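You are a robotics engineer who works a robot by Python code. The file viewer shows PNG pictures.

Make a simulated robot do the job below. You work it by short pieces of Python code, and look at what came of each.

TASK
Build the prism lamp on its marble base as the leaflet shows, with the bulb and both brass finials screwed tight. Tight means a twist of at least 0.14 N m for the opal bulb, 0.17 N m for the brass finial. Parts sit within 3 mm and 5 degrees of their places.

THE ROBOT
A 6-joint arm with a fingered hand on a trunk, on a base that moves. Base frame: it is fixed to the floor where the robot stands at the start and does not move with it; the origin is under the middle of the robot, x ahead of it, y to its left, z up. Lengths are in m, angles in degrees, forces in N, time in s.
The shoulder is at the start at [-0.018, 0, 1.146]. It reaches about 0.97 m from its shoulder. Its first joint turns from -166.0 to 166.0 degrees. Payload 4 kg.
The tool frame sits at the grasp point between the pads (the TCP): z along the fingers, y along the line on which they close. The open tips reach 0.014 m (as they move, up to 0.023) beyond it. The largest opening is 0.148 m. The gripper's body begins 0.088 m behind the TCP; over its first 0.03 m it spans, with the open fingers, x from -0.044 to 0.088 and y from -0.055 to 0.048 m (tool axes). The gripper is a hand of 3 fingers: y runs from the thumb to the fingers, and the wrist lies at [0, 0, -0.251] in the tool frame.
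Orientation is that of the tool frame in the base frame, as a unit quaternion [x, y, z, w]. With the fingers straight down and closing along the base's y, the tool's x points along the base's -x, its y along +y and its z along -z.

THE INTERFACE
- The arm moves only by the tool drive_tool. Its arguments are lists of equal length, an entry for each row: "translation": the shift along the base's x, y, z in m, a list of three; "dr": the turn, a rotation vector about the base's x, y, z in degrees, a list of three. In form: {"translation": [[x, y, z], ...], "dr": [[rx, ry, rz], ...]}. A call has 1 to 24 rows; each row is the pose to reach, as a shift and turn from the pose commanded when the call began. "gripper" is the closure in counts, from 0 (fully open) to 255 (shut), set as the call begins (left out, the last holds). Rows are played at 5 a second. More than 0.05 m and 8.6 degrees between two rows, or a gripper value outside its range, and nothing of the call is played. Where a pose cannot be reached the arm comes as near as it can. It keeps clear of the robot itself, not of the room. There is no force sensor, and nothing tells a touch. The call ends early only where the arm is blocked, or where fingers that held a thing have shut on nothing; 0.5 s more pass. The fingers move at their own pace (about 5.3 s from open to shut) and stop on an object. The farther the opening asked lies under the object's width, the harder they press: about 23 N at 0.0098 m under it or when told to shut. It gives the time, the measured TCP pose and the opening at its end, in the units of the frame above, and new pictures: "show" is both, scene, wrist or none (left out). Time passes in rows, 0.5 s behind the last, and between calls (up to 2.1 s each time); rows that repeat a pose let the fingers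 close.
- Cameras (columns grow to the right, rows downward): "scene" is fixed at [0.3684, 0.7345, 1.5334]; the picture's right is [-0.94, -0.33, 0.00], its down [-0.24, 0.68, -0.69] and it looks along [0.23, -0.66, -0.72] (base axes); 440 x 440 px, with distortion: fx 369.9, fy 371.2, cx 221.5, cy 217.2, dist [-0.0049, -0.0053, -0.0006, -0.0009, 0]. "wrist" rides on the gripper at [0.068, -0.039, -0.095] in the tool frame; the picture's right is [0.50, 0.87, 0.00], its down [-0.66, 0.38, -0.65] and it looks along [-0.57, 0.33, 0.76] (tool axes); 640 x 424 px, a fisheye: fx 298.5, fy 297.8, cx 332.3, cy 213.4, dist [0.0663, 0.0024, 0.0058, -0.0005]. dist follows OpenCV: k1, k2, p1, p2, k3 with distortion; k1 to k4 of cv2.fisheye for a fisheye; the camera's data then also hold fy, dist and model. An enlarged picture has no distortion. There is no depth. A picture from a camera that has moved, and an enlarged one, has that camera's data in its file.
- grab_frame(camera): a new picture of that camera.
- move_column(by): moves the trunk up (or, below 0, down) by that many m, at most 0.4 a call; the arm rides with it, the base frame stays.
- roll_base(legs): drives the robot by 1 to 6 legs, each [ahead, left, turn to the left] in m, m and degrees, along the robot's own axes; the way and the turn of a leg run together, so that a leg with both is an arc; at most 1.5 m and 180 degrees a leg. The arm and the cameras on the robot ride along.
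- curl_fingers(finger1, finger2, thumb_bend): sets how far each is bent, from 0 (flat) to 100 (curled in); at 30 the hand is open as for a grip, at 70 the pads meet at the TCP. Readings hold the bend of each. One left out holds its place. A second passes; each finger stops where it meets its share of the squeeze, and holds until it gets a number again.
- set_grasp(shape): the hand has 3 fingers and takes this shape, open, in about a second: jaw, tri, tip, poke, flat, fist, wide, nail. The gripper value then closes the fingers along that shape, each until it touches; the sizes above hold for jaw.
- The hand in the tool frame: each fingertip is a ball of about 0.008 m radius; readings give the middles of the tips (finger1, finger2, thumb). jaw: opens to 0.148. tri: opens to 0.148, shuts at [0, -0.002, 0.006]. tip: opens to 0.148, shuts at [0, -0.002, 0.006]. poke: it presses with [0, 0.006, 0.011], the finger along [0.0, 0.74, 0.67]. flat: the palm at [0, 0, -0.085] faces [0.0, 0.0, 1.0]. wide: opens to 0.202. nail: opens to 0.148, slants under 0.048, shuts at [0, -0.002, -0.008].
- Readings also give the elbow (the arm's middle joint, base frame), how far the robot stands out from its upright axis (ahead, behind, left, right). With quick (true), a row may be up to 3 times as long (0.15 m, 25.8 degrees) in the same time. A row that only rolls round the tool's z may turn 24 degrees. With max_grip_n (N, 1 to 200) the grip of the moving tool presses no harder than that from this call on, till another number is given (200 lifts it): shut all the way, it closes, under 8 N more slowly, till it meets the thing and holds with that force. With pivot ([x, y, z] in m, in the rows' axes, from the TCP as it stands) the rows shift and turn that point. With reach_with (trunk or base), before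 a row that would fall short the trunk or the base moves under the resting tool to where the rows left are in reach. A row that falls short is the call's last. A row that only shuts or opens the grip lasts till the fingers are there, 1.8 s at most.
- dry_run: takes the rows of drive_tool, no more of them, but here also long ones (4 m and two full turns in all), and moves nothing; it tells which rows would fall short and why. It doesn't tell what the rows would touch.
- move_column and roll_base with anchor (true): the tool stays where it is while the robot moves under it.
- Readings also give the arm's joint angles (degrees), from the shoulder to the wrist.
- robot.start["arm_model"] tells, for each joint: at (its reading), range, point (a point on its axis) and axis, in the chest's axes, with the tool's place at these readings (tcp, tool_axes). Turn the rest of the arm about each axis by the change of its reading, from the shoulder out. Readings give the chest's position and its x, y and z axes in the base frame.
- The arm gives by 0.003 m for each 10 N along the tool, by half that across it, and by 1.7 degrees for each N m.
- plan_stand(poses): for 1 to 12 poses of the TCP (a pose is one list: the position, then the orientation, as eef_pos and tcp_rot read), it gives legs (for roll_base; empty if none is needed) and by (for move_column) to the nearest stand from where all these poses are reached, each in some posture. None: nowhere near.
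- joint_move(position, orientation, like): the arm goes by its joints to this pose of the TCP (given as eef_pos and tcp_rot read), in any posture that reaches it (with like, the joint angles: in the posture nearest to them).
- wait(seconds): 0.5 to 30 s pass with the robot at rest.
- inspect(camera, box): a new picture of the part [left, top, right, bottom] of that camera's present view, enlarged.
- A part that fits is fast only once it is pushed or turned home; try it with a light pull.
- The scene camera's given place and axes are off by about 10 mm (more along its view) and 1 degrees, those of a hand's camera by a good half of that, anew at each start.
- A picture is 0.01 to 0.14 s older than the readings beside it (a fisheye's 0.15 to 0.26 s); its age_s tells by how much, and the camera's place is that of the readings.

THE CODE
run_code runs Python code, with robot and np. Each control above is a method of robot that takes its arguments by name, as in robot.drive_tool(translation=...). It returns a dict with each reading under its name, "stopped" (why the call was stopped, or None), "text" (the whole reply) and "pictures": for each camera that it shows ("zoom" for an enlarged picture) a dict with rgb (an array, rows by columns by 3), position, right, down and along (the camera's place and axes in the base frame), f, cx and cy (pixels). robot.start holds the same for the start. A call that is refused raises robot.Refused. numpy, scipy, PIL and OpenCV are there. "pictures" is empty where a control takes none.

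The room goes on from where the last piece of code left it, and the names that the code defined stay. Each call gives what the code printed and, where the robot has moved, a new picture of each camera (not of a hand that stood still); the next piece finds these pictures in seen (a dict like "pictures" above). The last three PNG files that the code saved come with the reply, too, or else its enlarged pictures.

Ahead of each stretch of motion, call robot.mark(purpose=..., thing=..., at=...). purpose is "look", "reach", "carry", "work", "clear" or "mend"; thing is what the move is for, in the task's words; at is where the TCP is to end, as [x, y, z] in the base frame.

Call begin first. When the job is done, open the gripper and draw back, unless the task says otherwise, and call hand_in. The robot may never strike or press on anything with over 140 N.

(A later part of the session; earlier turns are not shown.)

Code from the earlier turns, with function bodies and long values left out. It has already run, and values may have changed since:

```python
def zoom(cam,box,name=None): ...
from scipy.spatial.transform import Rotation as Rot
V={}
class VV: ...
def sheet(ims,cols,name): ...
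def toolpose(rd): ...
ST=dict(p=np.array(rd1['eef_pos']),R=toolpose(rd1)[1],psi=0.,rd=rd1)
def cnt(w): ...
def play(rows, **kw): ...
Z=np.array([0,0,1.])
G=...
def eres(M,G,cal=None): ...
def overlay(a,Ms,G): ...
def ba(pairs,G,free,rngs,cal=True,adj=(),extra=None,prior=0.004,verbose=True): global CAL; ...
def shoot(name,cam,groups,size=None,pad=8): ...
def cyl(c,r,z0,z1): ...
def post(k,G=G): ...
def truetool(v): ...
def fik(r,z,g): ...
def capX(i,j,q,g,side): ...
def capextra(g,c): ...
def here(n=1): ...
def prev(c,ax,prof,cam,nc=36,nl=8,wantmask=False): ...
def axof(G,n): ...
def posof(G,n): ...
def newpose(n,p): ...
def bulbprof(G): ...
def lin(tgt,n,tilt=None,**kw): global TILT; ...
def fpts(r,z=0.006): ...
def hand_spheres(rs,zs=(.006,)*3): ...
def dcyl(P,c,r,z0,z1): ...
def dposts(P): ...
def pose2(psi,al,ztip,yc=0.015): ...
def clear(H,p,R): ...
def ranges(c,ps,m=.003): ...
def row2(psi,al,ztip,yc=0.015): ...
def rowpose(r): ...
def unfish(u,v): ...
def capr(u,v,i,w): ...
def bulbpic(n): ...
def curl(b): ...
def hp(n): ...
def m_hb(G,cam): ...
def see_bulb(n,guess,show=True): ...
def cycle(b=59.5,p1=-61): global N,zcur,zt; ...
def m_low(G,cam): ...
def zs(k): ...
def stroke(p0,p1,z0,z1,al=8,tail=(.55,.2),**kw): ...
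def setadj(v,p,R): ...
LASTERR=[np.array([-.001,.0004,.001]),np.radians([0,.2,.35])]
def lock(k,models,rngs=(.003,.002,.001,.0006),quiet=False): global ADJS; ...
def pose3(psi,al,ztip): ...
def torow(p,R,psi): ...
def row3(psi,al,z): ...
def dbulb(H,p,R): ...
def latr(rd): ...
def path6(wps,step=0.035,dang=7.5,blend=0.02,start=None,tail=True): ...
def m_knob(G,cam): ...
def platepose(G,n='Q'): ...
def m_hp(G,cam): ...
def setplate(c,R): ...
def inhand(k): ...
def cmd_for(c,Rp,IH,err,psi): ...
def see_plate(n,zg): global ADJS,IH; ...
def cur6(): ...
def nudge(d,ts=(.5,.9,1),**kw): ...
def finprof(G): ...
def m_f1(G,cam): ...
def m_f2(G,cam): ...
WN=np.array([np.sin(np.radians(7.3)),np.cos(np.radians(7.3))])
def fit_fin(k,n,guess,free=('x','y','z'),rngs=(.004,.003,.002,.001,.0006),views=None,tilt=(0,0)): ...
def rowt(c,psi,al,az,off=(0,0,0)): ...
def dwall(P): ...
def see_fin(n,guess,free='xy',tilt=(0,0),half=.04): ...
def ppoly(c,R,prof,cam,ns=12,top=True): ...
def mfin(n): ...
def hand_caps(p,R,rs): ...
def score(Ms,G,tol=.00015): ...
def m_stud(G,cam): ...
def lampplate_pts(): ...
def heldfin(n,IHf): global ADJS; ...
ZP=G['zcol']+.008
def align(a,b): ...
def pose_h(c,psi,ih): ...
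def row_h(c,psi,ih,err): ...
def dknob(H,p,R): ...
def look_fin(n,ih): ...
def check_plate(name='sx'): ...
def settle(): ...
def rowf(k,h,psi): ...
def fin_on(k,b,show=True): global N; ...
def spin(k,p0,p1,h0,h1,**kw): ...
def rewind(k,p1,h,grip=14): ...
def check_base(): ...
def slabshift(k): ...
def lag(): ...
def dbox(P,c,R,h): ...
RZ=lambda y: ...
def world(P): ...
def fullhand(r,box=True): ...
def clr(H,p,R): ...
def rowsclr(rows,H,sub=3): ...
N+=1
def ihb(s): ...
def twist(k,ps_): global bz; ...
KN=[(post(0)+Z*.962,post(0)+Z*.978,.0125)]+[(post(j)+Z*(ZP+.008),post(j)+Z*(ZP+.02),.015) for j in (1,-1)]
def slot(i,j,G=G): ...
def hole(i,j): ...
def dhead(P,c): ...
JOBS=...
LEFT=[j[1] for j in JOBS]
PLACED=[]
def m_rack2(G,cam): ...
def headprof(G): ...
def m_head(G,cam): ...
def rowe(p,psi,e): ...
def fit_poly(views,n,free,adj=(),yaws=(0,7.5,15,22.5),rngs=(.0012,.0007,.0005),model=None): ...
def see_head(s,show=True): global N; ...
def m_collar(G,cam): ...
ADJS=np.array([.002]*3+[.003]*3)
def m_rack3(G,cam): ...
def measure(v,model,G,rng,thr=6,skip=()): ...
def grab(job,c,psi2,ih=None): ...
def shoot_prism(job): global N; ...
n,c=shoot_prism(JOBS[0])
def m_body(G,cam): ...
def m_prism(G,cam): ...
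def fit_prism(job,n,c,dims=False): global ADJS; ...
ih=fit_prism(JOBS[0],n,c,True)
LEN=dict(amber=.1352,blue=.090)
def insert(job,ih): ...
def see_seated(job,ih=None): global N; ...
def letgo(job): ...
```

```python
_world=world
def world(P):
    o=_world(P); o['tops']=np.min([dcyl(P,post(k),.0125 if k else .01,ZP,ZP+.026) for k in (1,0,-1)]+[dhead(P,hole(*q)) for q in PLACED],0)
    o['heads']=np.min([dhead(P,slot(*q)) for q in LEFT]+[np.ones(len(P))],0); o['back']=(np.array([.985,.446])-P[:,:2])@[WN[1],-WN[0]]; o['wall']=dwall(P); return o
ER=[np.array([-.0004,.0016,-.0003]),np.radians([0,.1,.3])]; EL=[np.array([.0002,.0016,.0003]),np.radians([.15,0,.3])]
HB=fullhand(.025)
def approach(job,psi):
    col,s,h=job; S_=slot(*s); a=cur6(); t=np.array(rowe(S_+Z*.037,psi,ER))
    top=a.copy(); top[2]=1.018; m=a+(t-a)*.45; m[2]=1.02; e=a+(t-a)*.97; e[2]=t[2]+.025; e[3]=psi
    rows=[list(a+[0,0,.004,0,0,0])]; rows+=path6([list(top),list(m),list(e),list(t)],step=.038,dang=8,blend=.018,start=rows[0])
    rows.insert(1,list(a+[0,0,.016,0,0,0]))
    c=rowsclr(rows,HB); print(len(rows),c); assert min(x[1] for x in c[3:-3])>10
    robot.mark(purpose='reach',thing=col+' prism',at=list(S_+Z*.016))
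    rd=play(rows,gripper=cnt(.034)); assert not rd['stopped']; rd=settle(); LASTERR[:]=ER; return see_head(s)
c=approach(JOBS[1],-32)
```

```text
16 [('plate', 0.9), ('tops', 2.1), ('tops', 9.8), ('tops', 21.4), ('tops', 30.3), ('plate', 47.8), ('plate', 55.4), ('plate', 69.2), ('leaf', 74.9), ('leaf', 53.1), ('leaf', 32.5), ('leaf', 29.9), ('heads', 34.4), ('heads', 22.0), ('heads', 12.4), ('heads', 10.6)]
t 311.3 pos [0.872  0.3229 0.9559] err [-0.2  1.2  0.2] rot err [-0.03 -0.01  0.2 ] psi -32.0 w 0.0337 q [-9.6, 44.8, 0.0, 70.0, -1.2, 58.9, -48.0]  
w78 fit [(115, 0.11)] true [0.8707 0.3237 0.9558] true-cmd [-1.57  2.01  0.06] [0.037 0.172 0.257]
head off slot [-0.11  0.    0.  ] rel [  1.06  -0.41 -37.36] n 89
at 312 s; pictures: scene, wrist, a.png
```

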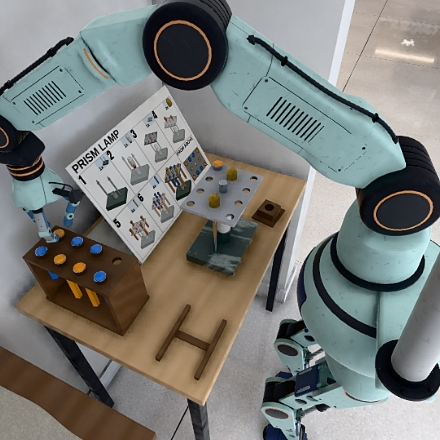

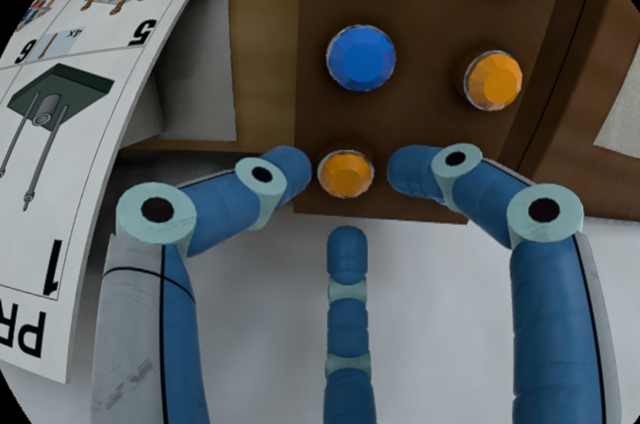

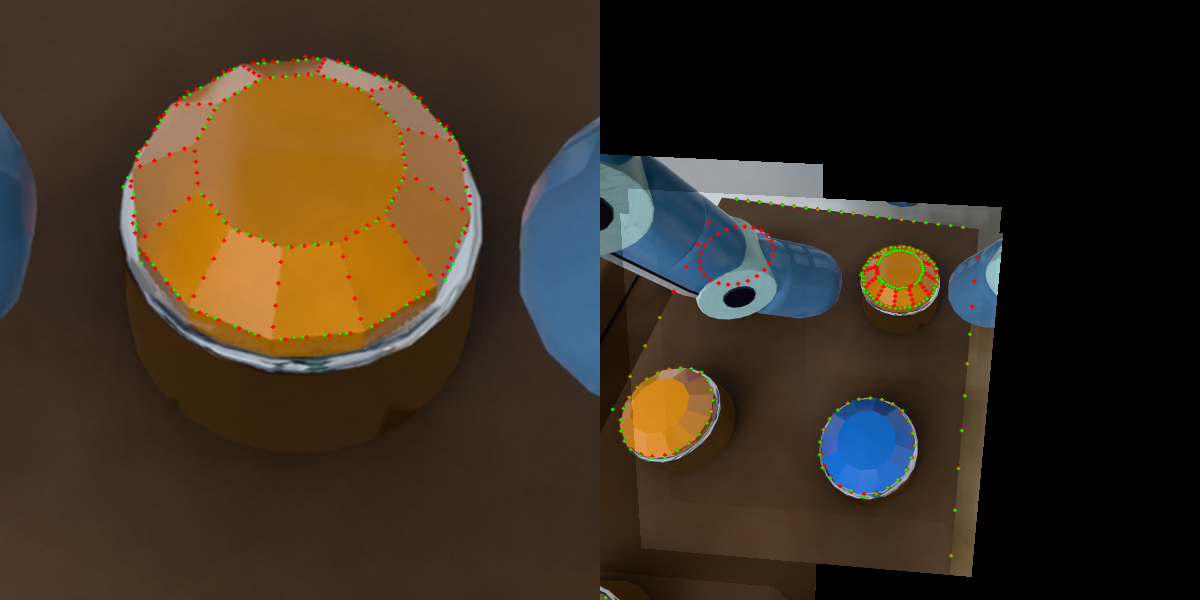

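```python
def grab(job,c,psi2):
    col,s,h=job; L=LEN[col]; p,R=truetool(V['w%d'%(N-1)]); d=c+Z*.0156-p; a=cur6()
    assert see_head.n>50 and np.hypot(*d[:2])<.006 and -.03<d[2]<-.012,d
    down=[list(a+np.r_[d[:2]*min(1,1.6*t),d[2]*t,0,0,0]) for t in (.25,.65,.92,1)]
    H=hole(*h); a=np.array(down[-1]); zt_=1.003+L+.016; t=rowe(H+Z*(L+.016+.012),psi2,EL)
    n=int(np.ceil((L+.004)/.024)); up=[list(a+[0,0,z,0,0,0]) for z in np.r_[.008,np.linspace(.008,L+.012,n+1)[1:]]]
    top=np.array(up[-1]); m=top+(np.array(t)-top)*.3; m[2]=zt_; e=top+(np.array(t)-top)*.985; e[2]=zt_
    for st in (.038,.042,.046,.049):
        rows=up+path6([list(top+[0,0,.025,0,0,0]),list(m),list(e),t],step=st,dang=7.5,blend=.02,start=up[-1])
        if len(rows)<=24: break
    assert len(rows)<=24,len(rows)
    LEFT.remove(s); R_=np.array(rows[len(up)-1:]); tips_=np.array([(x+(y-x)*u)[:3]-Z*(L+.016) for x,y in zip(R_[:-1],R_[1:]) for u in np.linspace(0,1,6)])
    cl={k:round(float(min(v.min(),world(tips_+Z*.013)[k].min()-.009))*1000) for k,v in world(tips_).items()}; print(cl)
    if min(cl.values())<7: LEFT.append(s); raise RuntimeError('tight path')
    rd=play(down,gripper=cnt(.030))
    rd=play([list(cur6())],gripper=255,max_grip_n=12); print(latr(rd)); assert rd['width']>.016
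    robot.mark(purpose='carry',thing=col+' prism',at=list(H+Z*.016))
    rd=play(rows); assert not rd['stopped']; rd=settle(); print(latr(rd)); assert rd['width']>.016
    n,c=shoot_prism(job); LASTERR[:]=EL; lock('w%d'%n,[m_hp]); return fit_prism(job,n,c)
def insert(job,ih):
    col,s_,h=job; L=LEN[col]; H=hole(*h); e=[LASTERR[0].copy(),LASTERR[1].copy()]; psi=ST['psi']+np.degrees(e[1][2])
    n=int(np.ceil((L-.018-.012)/.019))
    bs=np.r_[L+.005,L-.005,np.linspace(L-.018,.012,n+1),.004,-.0012]
    rd=play([row_h(H+Z*b+np.array([0,.0005,0])*(1-b/(L+.005)),psi,ih,e) for b in bs]); assert not rd['stopped']; print(latr(rd))
    return see_seated(job,ih)
ih=grab(JOBS[1],c,-62)
```

```text
{'rack': 11, 'heads': 32, 'plate': 12, 'tops': 21, 'posts': 40, 'slab': 180, 'leaf': 65, 'back': 86, 'wall': 296}
t 312.8 pos [0.8739 0.3218 0.9356] err [0.6 0.5 1.7] rot err [ 0.05 -0.15  0.06] psi -32.0 w 0.03 q [-9.5, 46.6, 0.0, 70.2, -1.2, 56.8, -48.0]  
t 314.0 pos [0.873  0.322  0.9341] err [-0.3  0.7  0.2] rot err [ 0.05 -0.15  0.06] psi -32.0 w 0.0225 q [-9.5, 46.5, 0.0, 70.5, -1.3, 56.6, -48.0]  
('rad', array([17.8, 16.8, 18.1]), 'lat', array([0.7, 0.6, 0.7]), 'z', array([4.6, 5. , 5.2]))
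t 318.9 pos [0.5089 0.0498 1.1187] err [-0.3  2.  -0.9] rot err [0.15 0.   0.41] psi -62.0 w 0.0224 q [36.1, -11.3, 0.0, 128.4, 4.4, 57.9, -66.7]  
('rad', array([17.3, 16.8, 18.1]), 'lat', array([-0.8,  0.6,  0.7]), 'z', array([4.8, 5. , 5.2]))
w79 fit [(122, 0.07)] true [0.5085 0.0493 1.1197] true-cmd [-0.68  1.49  0.09] [0.067 0.263 0.56 ]
head off [ -1.7  -0.3 146.3] tip off [-0.7  0.9 11.1] sadj [-0.4  0.3 -0.5] fit [(125, 0.08), (120, 0.02), (75, 0.04)] err [-1.4  1.5 -0.7] [0.14 0.01 0.46]
at 319 s; pictures: scene, wrist, a.png
```

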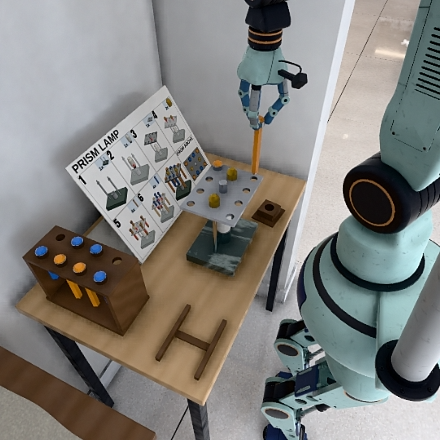

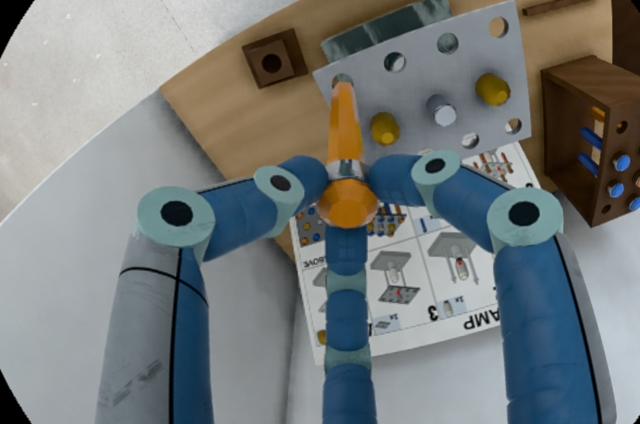

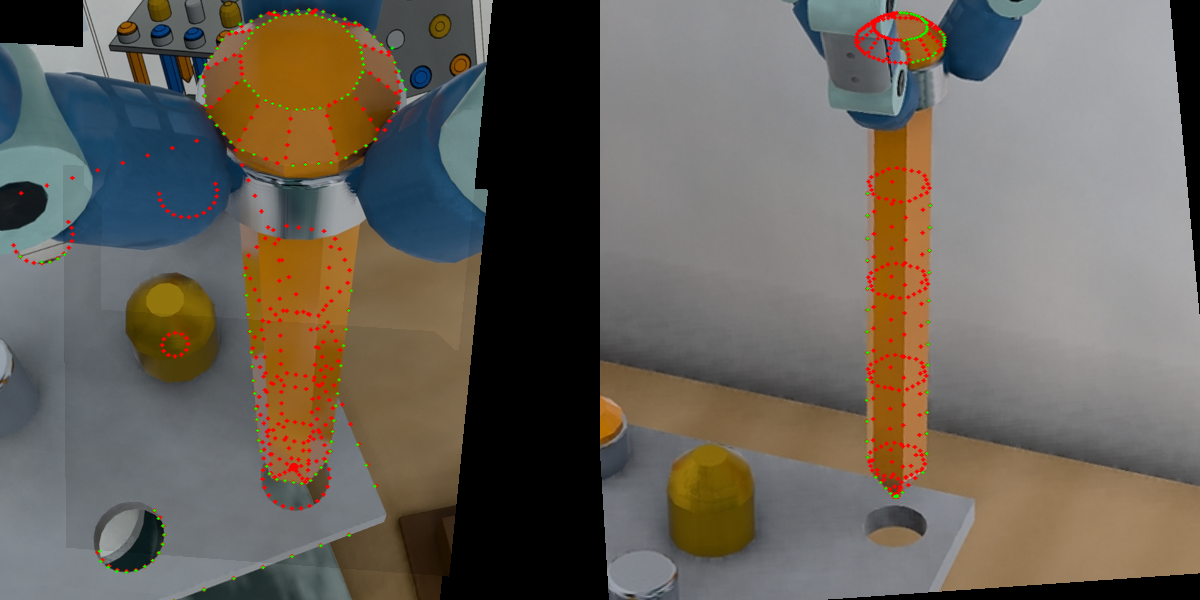

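```python
off=insert(JOBS[1],ih)
print(off)
```

```text
t 321.8 pos [0.5112 0.0498 0.9722] err [0.2 1.  0.1] rot err [ 0.19 -0.1   0.41] psi -62.0 w 0.0224 q [33.3, 5.8, 0.0, 139.6, 5.5, 29.3, -66.4]  
('rad', array([17.4, 16.8, 18.1]), 'lat', array([-0.5,  0.6,  0.7]), 'z', array([5.2, 5. , 5.2]))
w80 fit [(80, 0.07)] true [0.5108 0.0496 0.9739] true-cmd [-0.22  0.86  1.76] [0.045 0.211 0.587]
SEAT off [ 1.06 -0.11  1.17] 95
[ 1.0616 -0.1132  1.1712]
at 322 s; pictures: scene, wrist, a.png
```

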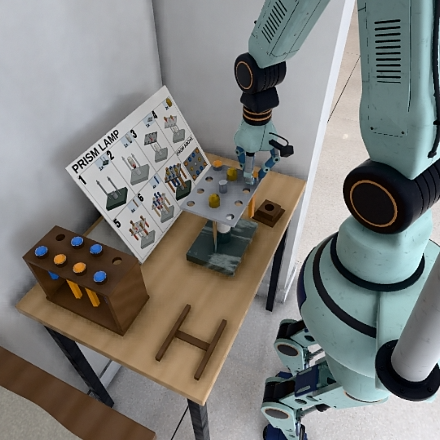

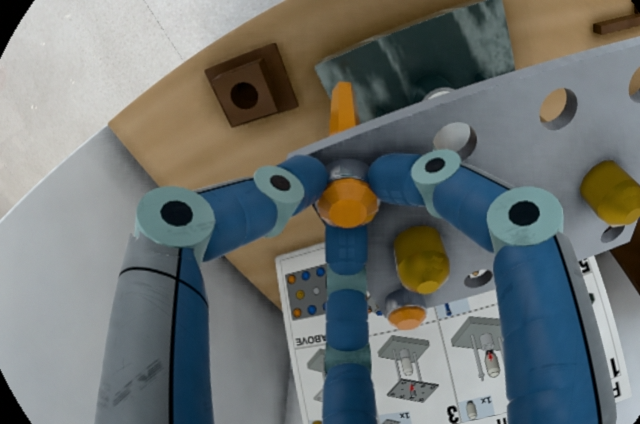

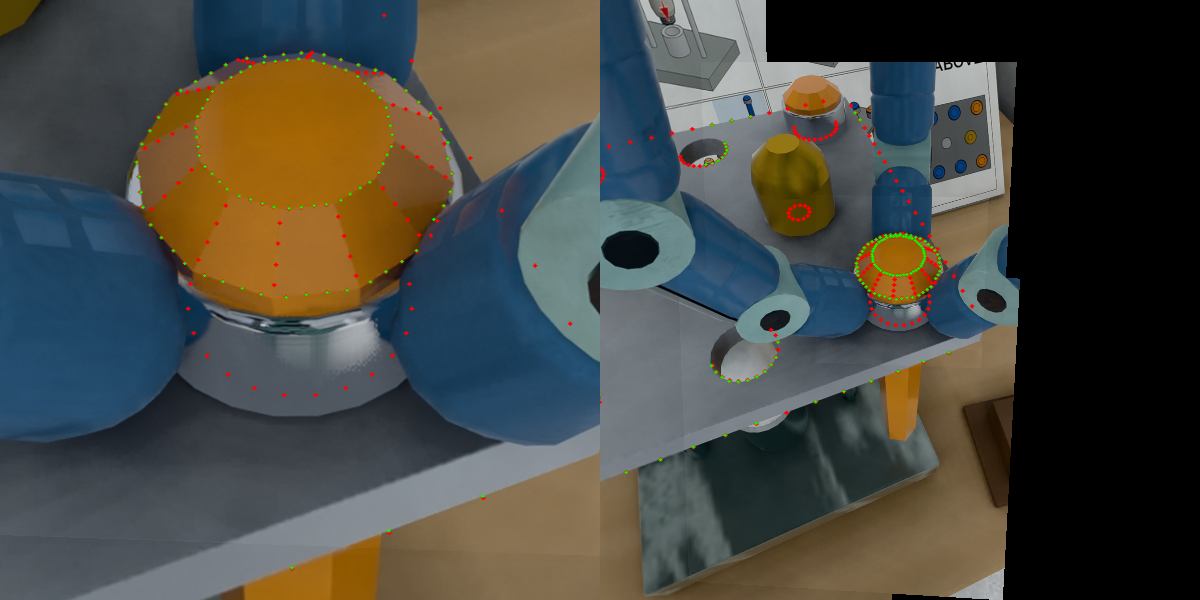

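```python
off=letgo(JOBS[1])
print(off)
import inspect as _i
print(JOBS,LEFT,PLACED)
```

```text
t 322.9 pos [0.511  0.0498 0.9721] err [ 0.  1. -0.] rot err [ 0.19 -0.1   0.41] psi -62.0 w 0.0307 q [33.3, 5.8, 0.0, 139.6, 5.5, 29.3, -66.4]  
('rad', array([20.6, 20.3, 22.8]), 'lat', array([-1.1, -0. ,  0.2]), 'z', array([5. , 4.9, 4.8]))
w81 fit [(82, 0.06)] true [0.5105 0.0499 0.9726] true-cmd [-0.54  1.09  0.42] [-0.022  0.128  0.565]
SEAT off [ 0.09 -0.01  0.01] 95
[ 0.0878 -0.006   0.0117]
[('amber', (0, -1), (0, -1)), ('amber', (3, -1), (0, 1)), ('amber', (2, 1), (3, 1)), ('amber', (1, 1), (3, -1)), ('blue', (3, 1), (1, -1)), ('blue', (0, 1), (2, -1)), ('blue', (2, -1), (1, 1)), ('blue', (1, -1), (2, 1))] [(2, 1), (1, 1), (3, 1), (0, 1), (2, -1), (1, -1)] [(0, -1), (0, 1)]
at 323 s; pictures: scene, wrist, a.png
```

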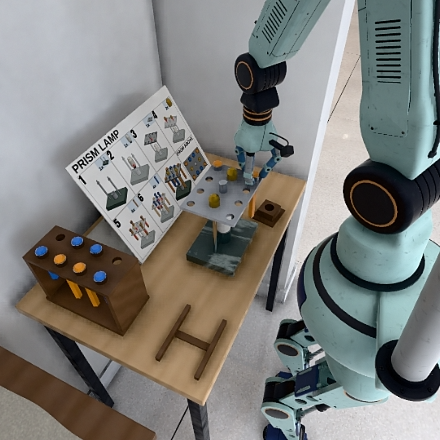

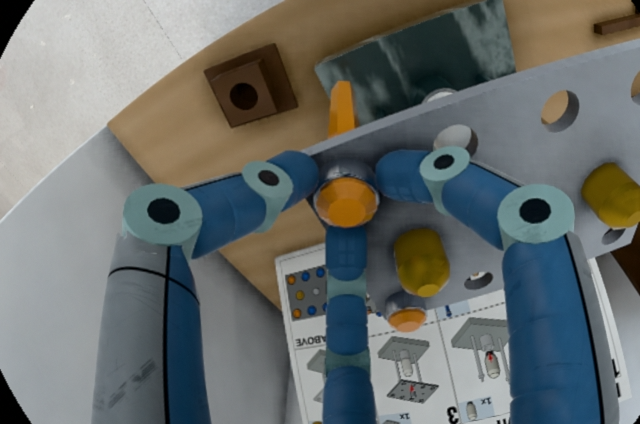

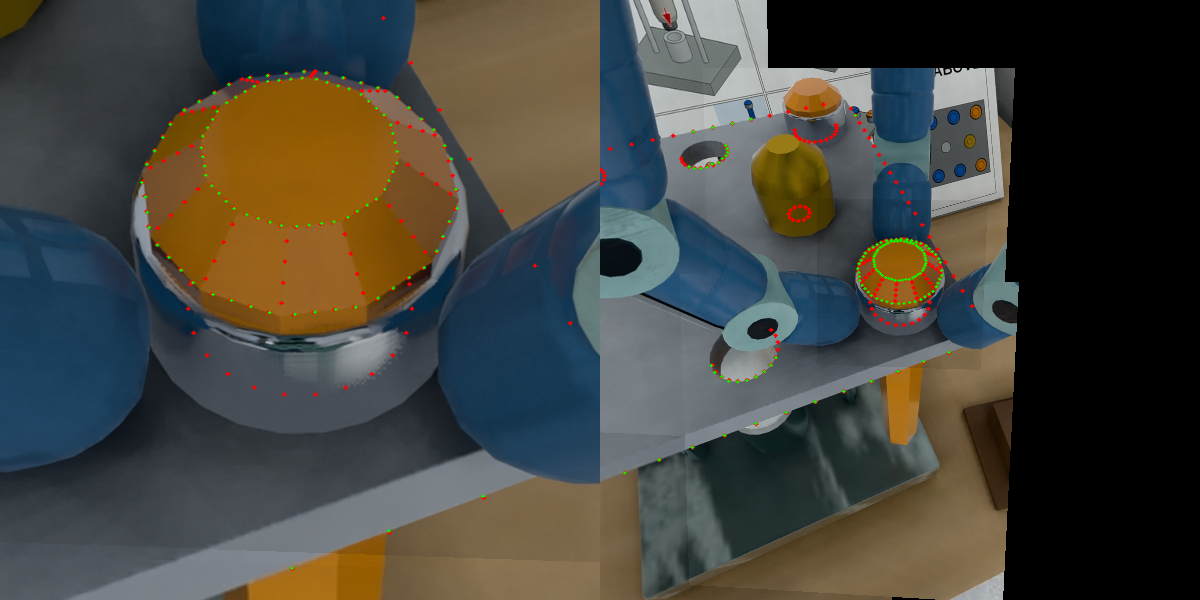

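```python
c=approach(JOBS[2],-67); print(c,see_head.n)
```

```text
18 [('plate', 1.7), ('tops', 3.5), ('tops', 11.2), ('tops', 17.3), ('tops', 20.9), ('tops', 21.7), ('tops', 21.8), ('tops', 25.0), ('tops', 38.8), ('plate', 46.3), ('plate', 57.2), ('heads', 61.0), ('heads', 44.1), ('heads', 38.8), ('heads', 32.7), ('heads', 19.8), ('heads', 11.8), ('heads', 10.7)]
t 326.8 pos [0.8294 0.3802 0.9553] err [ 0.2  0.6 -0.4] rot err [0.1  0.04 0.26] psi -67.0 w 0.0327 q [-15.9, 40.5, 0.0, 79.0, -2.1, 54.2, -6.4]  
w82 fit [(150, 0.09)] true [0.8285 0.3823 0.9555] true-cmd [-0.66  2.7  -0.17] [ 0.237 -0.106  0.451]
head off slot [ 0.04 -0.04  0.  ] rel [  0.31  -1.13 -37.13] n 93
[0.8288 0.3811 0.9184] 93
at 327 s; pictures: scene, wrist, a.png
```

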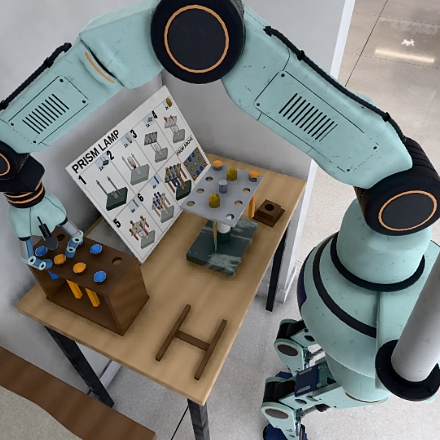

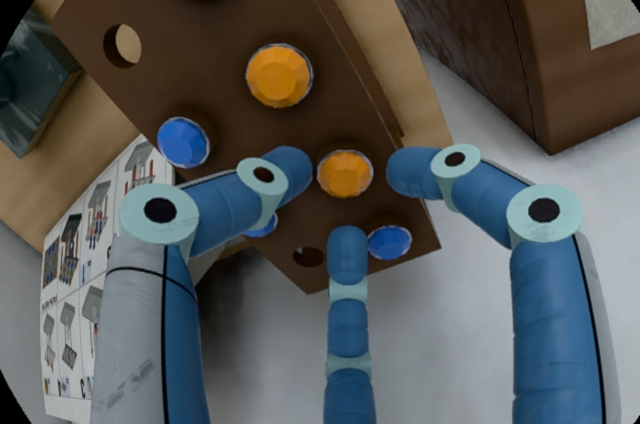

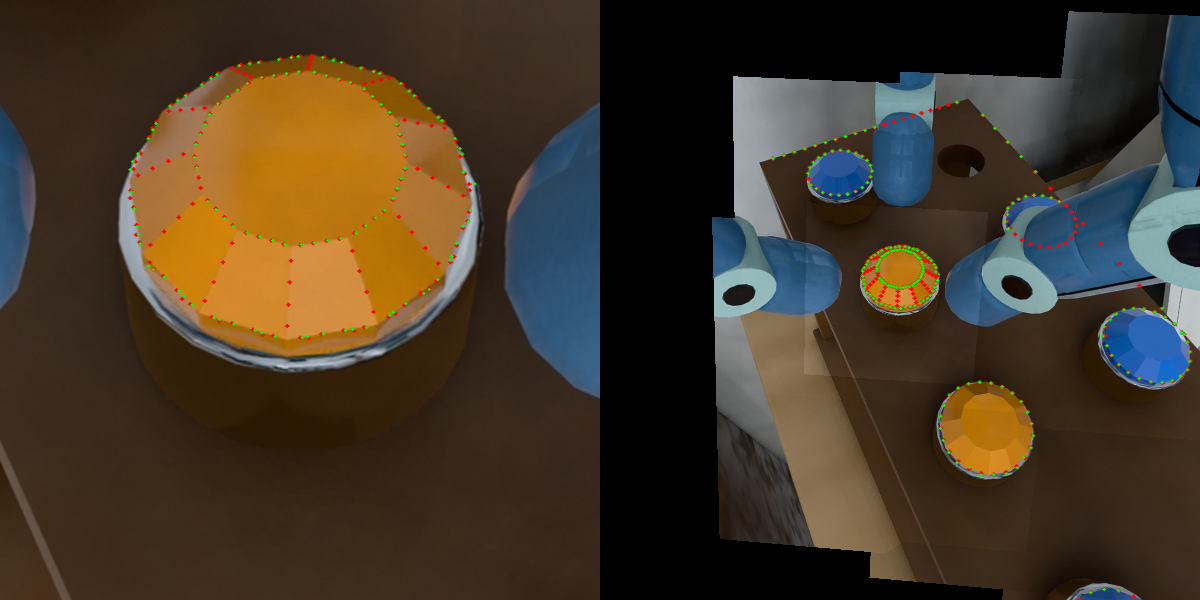

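```python
ih=grab(JOBS[2],c,-100); print(ih)
```

```text
{'rack': 12, 'heads': 29, 'plate': 12, 'tops': 29, 'posts': 41, 'slab': 180, 'leaf': 138, 'back': 137, 'wall': 434}
t 328.3 pos [0.8302 0.3803 0.9358] err [0.7 1.9 1.6] rot err [ 0.16 -0.28  0.41] psi -67.0 w 0.0297 q [-15.6, 42.0, 0.0, 79.8, -2.1, 51.8, -6.5]  
t 329.6 pos [0.8298 0.3806 0.9333] err [ 0.3  2.2 -0.9] rot err [ 0.16 -0.28  0.41] psi -67.0 w 0.0215 q [-15.7, 42.1, 0.0, 79.8, -2.1, 51.7, -6.4]  
('rad', array([17.4, 17.2, 16.7]), 'lat', array([ 0.6,  1. , -0.3]), 'z', array([5.3, 5.9, 4.6]))
t 334.2 pos [0.5271 0.1859 1.1203] err [0.5 1.2 0.7] rot err [-0.2  -0.29  0.18] psi -100.0 w 0.0217 q [7.3, -17.4, 0.0, 133.1, 0.7, 57.8, 2.1]  
('rad', array([17.4, 17.2, 16.7]), 'lat', array([ 0.6,  1. , -0.3]), 'z', array([5.3, 5.9, 4.6]))
w83 fit [(71, 0.03)] true [0.5261 0.1862 1.12  ] true-cmd [-0.54  1.52  0.38] [ 0.201 -0.041  0.449]
head off [ -0.9   0.6 146.2] tip off [-1.3  1.2 11. ] sadj [-0.3  0.3 -0.9] fit [(72, 0.1), (124, 0.02), (108, 0.06)] err [-1.1  2.5 -0.7] [-0.18 -0.29  0.36]
(array([-0.0002,  0.0003,  0.0161]), array([-0.0085,  0.01  , -0.9999]))
at 335 s; pictures: scene, wrist, a.png
```

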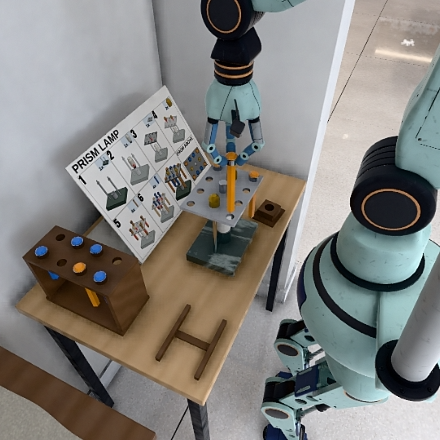

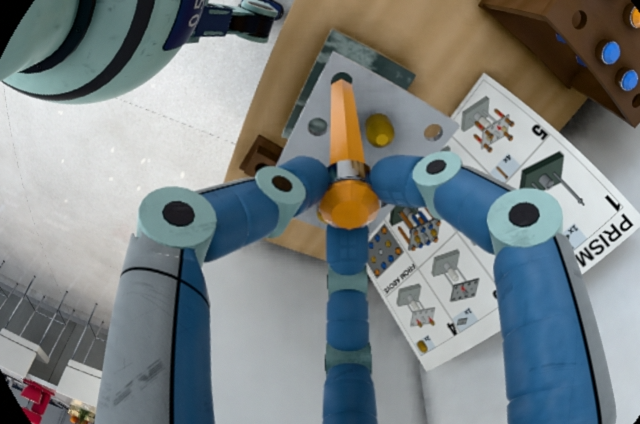

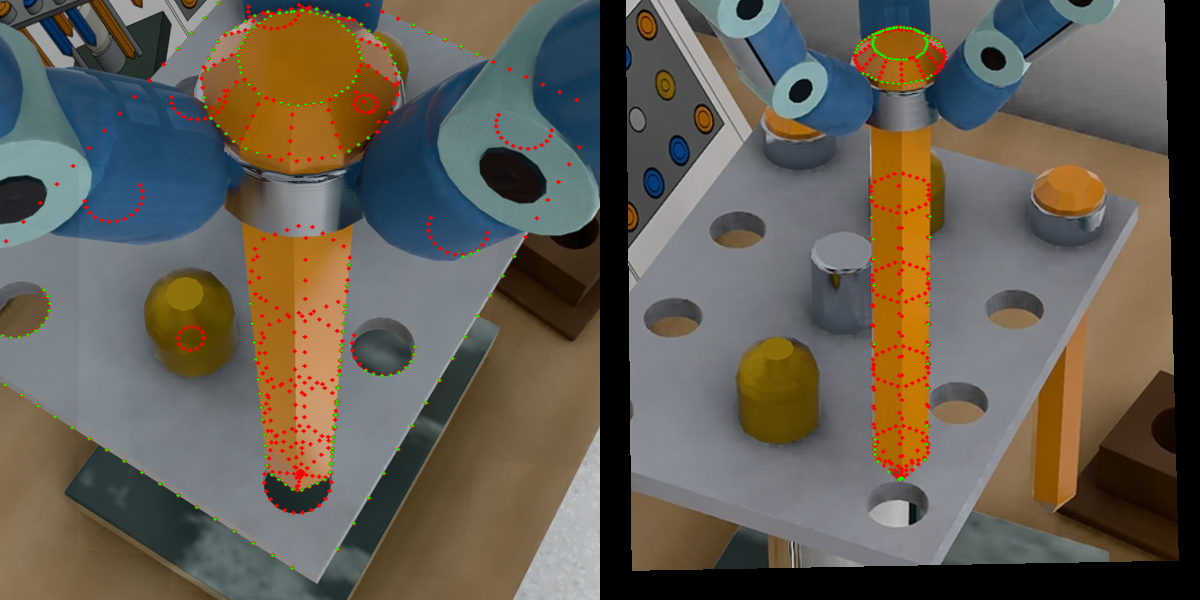

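```python
off=insert(JOBS[2],ih); print(off)
```

```text
t 337.4 pos [0.5285 0.185  0.9723] err [1.  0.3 0.1] rot err [ 0.04 -0.1   0.34] psi -100.0 w 0.0216 q [6.8, 1.2, 0.0, 145.0, 1.2, 27.4, 1.9]  
('rad', array([17.6, 16.6, 17.9]), 'lat', array([-0.8, -0.6,  0.3]), 'z', array([5.3, 4.9, 5.2]))
w84 fit [(72, 0.04)] true [0.5276 0.1868 0.9731] true-cmd [0.15 2.15 0.83] [0.319 0.14  0.445]
SEAT off [0.78 1.08 0.93] 95
[0.781  1.0767 0.9337]
at 337 s; pictures: scene, wrist, a.png
```

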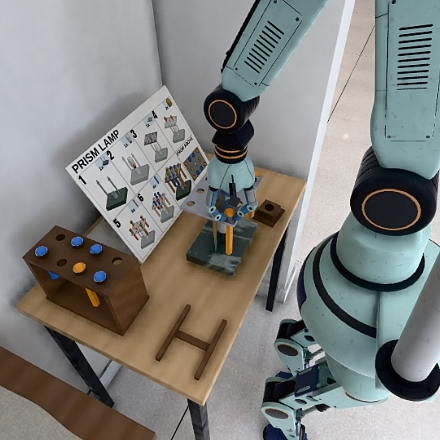

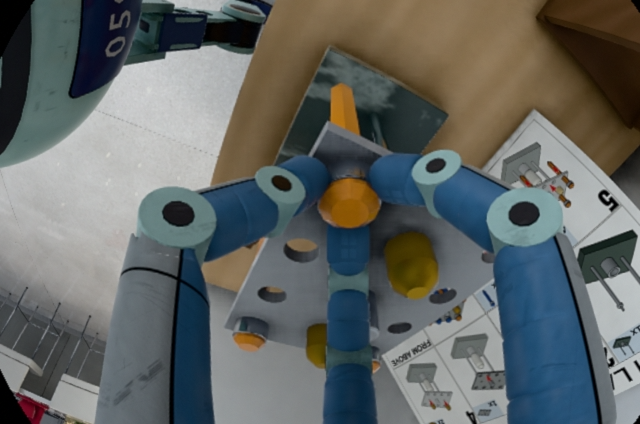

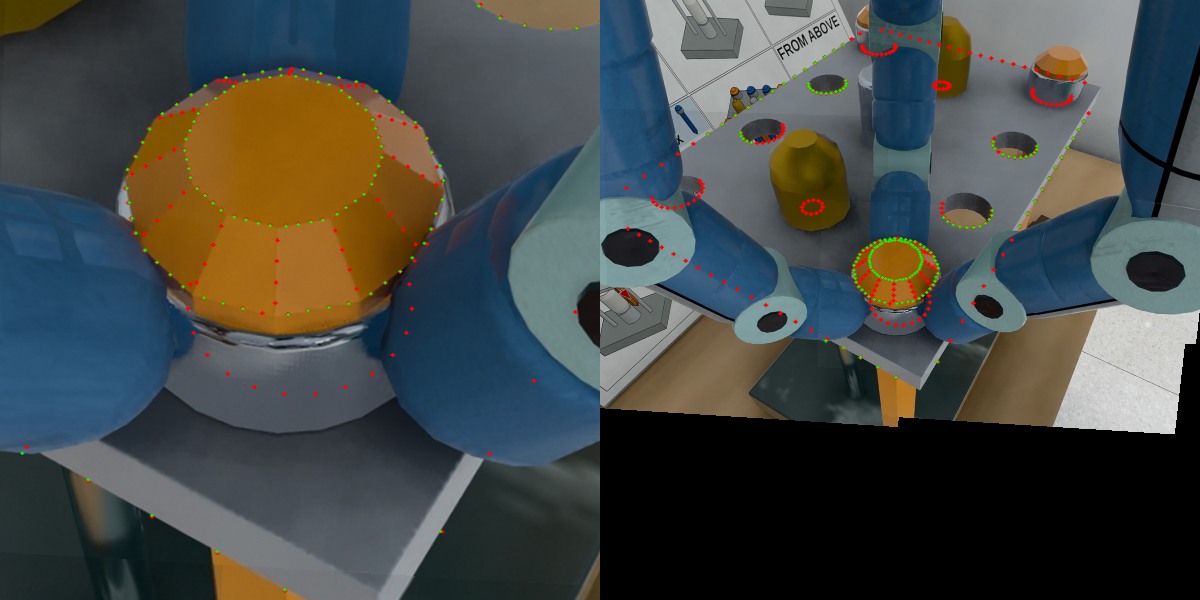

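```python
off=letgo(JOBS[2]); print(off)
assert np.linalg.norm(off)<2
c=approach(JOBS[3],-55); print(c,see_head.n)
```

```text
t 338.7 pos [0.5283 0.185  0.9723] err [0.8 0.3 0.1] rot err [ 0.04 -0.1   0.34] psi -100.0 w 0.0318 q [6.8, 1.1, 0.0, 145.0, 1.2, 27.4, 1.9]  
('rad', array([22.4, 23.4, 23.6]), 'lat', array([-0.4, -0.5,  0.2]), 'z', array([5.9, 4.9, 5.9]))
w85 fit [(80, 0.03)] true [0.5274 0.1868 0.9734] true-cmd [-0.12  2.18  1.12] [0.317 0.102 0.461]
SEAT off [0.76 0.53 0.07] 90
[0.7581 0.533  0.0684]
15 [('plate', 2.0), ('tops', 3.5), ('tops', 10.7), ('tops', 17.3), ('tops', 23.5), ('tops', 41.7), ('plate', 59.1), ('plate', 75.7), ('rack', 74.4), ('heads', 58.4), ('heads', 41.6), ('heads', 34.6), ('heads', 20.9), ('heads', 12.2), ('heads', 10.6)]
t 342.2 pos [0.7802 0.3864 0.9562] err [0.6 0.5 0.5] rot err [0.1  0.05 0.23] psi -55.0 w 0.0358 q [-17.8, 34.6, 0.0, 90.6, -2.7, 48.8, -15.7]  
w86 fit [(143, 0.07)] true [0.7795 0.3875 0.9553] true-cmd [-0.08  1.61 -0.42] [-0.059  0.249  0.269]
head off slot [0.04 0.01 0.  ] rel [ -0.29   0.   -36.88] n 96
[0.7792 0.3875 0.9184] 96
at 343 s; pictures: scene, wrist, a.png
```

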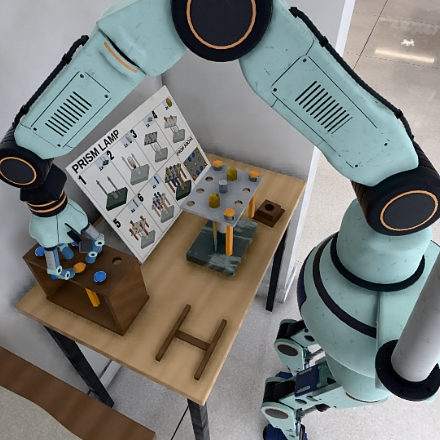

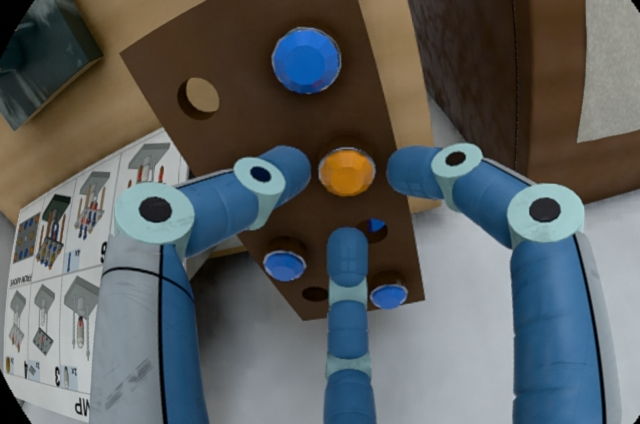

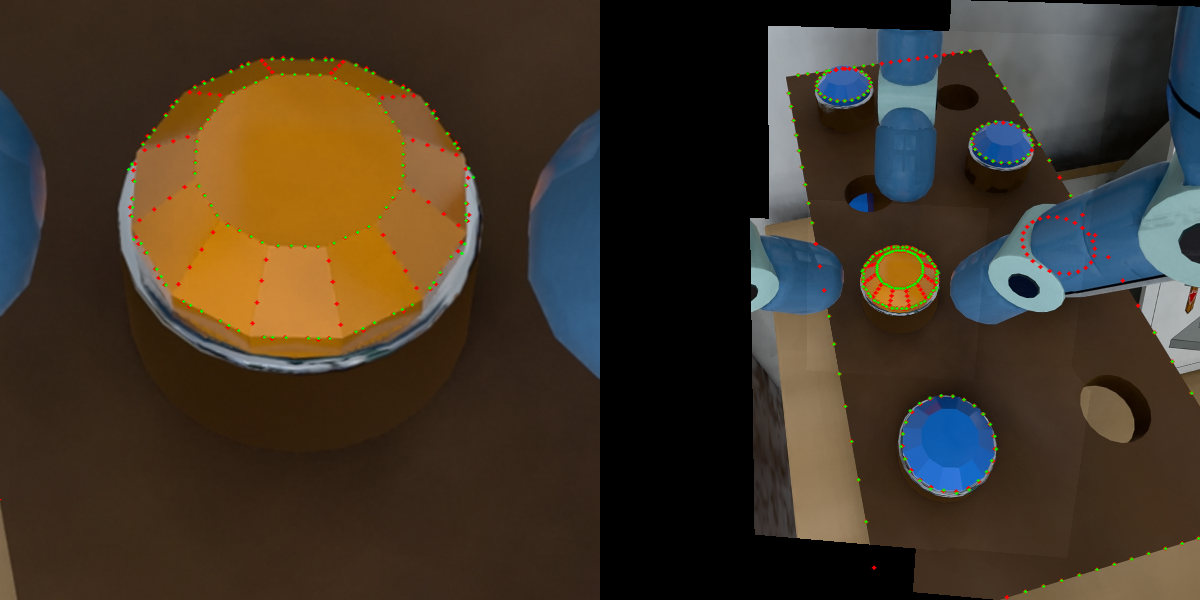

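```python
ih=grab(JOBS[3],c,-30); print(ih)
```

```text
{'rack': 12, 'heads': 31, 'plate': 12, 'tops': 30, 'posts': 42, 'slab': 180, 'leaf': 156, 'back': 187, 'wall': 434}
t 343.6 pos [0.781  0.386  0.9342] err [ 1.7  0.1 -0.2] rot err [ 0.    0.1  -0.03] psi -55.0 w 0.0292 q [-17.8, 36.4, 0.0, 91.4, -2.8, 46.4, -15.6]  
t 344.8 pos [0.7787 0.3872 0.9348] err [-0.6  1.3  0.4] rot err [ 0.05  0.2  -0.03] psi -55.0 w 0.0207 q [-17.8, 36.4, 0.0, 91.4, -2.7, 46.2, -15.6]  
('rad', array([17.3, 17.7, 17.8]), 'lat', array([ 0.9,  0. , -0.5]), 'z', array([4.8, 4.5, 4.7]))
t 348.8 pos [0.6225 0.1718 1.1194] err [ 0.6 -0.8 -0.2] rot err [0.07 0.14 0.34] psi -30.0 w 0.0207 q [7.5, -2.6, 0.0, 117.9, 0.8, 58.7, -68.2]  
('rad', array([18.5, 17.7, 17.8]), 'lat', array([-0.1,  0. , -0.5]), 'z', array([4.4, 4.5, 4.7]))
w87 fit [(67, 0.05)] true [0.6213 0.1723 1.1187] true-cmd [-0.58 -0.29 -0.9 ] [0.218 0.614 0.534]
head off [ -1.   -0.9 145.9] tip off [-0.2 -1.9 10.7] sadj [-0.4 -0.3  0. ] fit [(66, 0.08), (104, 0.02), (41, 0.08)] err [-1.8  0.1 -0.8] [0.06 0.15 0.37]
(array([-0.0005,  0.0011,  0.0162]), array([ 0.0106,  0.0007, -0.9999]))
at 349 s; pictures: scene, wrist, a.png
```

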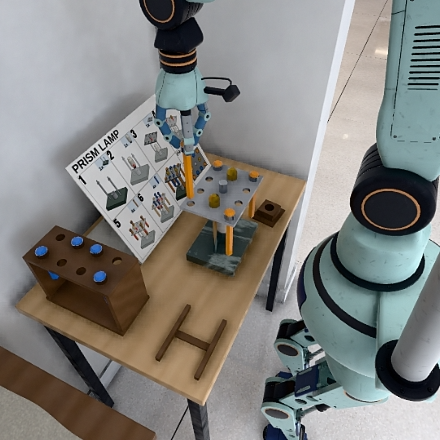

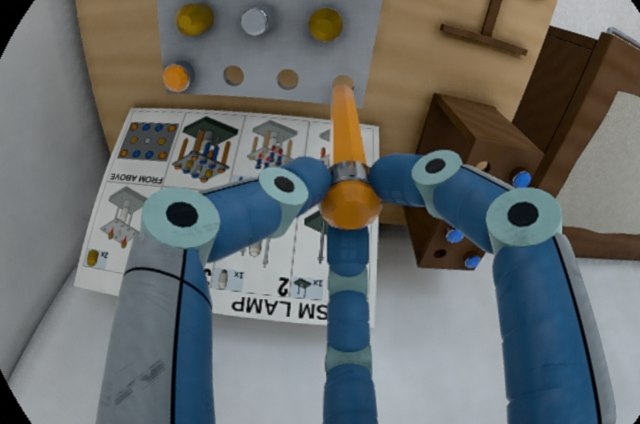

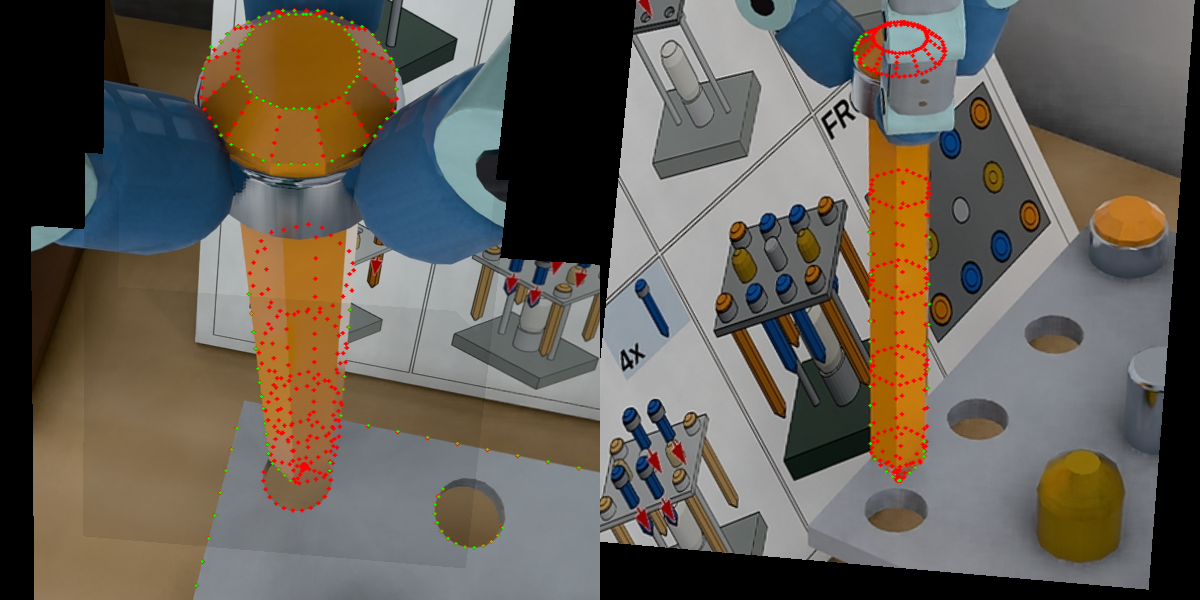

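```python
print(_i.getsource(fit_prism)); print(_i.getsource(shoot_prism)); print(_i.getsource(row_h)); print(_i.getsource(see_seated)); print({k:v for k,v in G.items()})
zoom('wrist',[294,62,394,162],'z1')
```

```text
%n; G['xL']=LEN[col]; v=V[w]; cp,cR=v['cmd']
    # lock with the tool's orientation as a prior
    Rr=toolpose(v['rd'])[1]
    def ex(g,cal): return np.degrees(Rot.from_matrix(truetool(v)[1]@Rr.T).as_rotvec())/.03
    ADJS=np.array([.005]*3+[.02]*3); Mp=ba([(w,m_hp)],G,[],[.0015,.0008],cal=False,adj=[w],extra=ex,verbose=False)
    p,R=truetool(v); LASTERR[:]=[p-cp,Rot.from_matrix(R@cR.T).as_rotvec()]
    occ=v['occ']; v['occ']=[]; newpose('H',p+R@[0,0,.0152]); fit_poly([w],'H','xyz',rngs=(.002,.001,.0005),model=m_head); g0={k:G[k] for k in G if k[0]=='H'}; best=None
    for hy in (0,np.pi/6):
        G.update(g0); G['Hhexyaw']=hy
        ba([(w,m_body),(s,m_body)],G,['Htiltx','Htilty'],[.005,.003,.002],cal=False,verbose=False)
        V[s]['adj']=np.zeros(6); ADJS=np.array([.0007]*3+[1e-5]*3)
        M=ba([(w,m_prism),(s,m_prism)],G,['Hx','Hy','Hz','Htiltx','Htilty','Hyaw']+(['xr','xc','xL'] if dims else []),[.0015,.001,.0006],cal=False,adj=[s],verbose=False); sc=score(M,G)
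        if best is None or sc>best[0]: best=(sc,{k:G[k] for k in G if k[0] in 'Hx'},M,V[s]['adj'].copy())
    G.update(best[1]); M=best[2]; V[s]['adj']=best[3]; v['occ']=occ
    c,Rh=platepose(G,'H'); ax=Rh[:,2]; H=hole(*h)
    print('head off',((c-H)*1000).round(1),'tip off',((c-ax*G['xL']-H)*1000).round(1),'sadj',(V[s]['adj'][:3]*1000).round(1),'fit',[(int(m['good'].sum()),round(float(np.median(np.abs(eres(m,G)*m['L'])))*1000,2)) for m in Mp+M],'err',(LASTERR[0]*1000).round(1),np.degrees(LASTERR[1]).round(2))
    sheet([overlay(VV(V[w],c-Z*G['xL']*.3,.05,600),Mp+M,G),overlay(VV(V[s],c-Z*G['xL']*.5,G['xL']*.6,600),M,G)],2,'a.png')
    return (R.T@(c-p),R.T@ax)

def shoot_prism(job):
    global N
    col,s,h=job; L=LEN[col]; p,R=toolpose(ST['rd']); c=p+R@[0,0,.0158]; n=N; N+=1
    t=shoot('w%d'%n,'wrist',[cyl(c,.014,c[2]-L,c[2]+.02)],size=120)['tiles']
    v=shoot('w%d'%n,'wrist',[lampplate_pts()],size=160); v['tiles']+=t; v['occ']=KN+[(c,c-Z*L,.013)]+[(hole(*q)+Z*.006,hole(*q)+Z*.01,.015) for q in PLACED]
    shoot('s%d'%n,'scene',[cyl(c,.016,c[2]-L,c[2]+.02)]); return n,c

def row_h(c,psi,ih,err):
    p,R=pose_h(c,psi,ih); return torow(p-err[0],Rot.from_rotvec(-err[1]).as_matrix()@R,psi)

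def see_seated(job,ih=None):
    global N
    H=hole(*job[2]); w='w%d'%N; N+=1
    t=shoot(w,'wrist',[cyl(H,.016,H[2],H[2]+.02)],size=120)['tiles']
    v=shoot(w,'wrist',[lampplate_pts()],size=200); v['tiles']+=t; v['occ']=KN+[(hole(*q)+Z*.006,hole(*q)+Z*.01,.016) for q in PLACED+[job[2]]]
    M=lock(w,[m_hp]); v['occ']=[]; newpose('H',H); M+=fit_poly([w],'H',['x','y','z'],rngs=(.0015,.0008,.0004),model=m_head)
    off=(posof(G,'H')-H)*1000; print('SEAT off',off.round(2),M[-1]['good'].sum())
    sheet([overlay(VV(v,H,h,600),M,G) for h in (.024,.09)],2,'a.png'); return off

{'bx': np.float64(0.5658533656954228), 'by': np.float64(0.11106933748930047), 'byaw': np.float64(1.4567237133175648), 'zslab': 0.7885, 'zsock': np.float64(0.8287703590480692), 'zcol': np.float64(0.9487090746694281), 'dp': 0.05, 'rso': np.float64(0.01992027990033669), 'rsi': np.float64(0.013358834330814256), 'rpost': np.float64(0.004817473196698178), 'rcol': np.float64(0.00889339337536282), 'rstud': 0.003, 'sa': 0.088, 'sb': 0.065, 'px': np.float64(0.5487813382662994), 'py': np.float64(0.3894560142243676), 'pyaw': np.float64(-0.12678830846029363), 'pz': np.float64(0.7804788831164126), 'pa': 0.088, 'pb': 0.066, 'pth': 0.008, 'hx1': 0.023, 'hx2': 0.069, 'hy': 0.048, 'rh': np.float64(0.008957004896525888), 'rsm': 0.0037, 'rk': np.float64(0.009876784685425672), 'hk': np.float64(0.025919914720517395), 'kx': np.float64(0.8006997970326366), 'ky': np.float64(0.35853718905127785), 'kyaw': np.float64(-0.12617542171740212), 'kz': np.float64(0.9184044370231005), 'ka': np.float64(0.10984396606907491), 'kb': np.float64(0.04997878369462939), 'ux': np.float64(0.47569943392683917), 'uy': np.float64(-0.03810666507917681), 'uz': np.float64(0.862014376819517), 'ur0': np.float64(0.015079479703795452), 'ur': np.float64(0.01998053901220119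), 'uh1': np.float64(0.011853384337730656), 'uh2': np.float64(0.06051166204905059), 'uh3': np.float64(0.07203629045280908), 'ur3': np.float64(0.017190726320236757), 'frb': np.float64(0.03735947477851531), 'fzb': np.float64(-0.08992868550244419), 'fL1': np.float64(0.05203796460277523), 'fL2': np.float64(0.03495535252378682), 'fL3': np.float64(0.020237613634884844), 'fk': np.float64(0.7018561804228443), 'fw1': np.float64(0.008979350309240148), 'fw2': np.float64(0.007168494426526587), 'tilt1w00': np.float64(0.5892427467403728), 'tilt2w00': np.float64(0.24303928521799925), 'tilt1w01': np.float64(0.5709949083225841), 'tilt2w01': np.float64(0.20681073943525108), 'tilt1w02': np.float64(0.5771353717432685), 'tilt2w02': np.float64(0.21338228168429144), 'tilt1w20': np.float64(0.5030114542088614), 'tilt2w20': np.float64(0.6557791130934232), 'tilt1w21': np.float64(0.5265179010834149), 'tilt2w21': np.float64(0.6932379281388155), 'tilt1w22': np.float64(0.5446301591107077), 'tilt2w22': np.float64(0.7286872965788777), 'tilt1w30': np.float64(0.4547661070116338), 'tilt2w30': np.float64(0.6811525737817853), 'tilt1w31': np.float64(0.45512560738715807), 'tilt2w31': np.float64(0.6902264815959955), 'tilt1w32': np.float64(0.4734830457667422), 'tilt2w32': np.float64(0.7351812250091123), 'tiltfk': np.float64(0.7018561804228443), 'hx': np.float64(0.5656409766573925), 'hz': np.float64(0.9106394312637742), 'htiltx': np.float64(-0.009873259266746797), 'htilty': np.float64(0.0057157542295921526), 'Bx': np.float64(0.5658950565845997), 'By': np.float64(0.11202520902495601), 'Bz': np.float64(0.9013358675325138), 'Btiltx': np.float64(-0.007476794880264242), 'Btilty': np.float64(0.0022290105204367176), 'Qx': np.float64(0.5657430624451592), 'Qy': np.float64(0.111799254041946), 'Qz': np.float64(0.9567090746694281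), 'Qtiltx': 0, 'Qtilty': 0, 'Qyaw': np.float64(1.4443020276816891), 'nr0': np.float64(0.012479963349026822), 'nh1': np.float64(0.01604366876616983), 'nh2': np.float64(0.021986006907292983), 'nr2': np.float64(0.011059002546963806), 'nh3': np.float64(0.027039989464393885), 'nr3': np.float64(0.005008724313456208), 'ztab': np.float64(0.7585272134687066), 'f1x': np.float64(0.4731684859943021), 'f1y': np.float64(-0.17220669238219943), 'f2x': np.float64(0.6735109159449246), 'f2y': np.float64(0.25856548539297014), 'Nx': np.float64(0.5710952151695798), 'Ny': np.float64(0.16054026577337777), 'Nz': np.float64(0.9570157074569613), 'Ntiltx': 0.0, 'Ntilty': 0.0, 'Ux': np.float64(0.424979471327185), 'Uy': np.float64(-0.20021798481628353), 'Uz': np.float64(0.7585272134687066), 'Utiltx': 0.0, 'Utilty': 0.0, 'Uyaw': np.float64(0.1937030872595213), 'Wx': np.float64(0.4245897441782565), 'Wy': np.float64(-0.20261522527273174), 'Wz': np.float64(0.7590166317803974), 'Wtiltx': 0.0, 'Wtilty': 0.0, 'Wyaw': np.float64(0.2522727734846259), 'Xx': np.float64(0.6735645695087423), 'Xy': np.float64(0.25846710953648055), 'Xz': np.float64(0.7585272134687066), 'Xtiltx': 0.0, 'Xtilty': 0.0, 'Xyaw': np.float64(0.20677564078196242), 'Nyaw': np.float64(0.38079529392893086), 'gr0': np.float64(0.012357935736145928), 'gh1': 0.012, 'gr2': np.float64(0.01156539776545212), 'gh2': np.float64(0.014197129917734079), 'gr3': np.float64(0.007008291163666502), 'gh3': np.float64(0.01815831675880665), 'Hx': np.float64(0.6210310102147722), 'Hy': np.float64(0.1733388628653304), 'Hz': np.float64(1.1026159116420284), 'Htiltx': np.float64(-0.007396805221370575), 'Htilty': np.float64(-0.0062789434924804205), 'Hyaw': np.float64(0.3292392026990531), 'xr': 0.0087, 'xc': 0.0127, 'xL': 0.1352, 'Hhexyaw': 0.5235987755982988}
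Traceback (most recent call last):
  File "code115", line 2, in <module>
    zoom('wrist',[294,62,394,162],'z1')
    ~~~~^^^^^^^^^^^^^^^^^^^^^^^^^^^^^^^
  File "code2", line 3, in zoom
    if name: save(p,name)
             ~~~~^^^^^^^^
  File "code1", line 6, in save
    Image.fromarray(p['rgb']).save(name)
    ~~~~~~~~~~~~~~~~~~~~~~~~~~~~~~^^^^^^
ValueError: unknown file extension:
at 349 s; pictures: 1454_zoom.png
```

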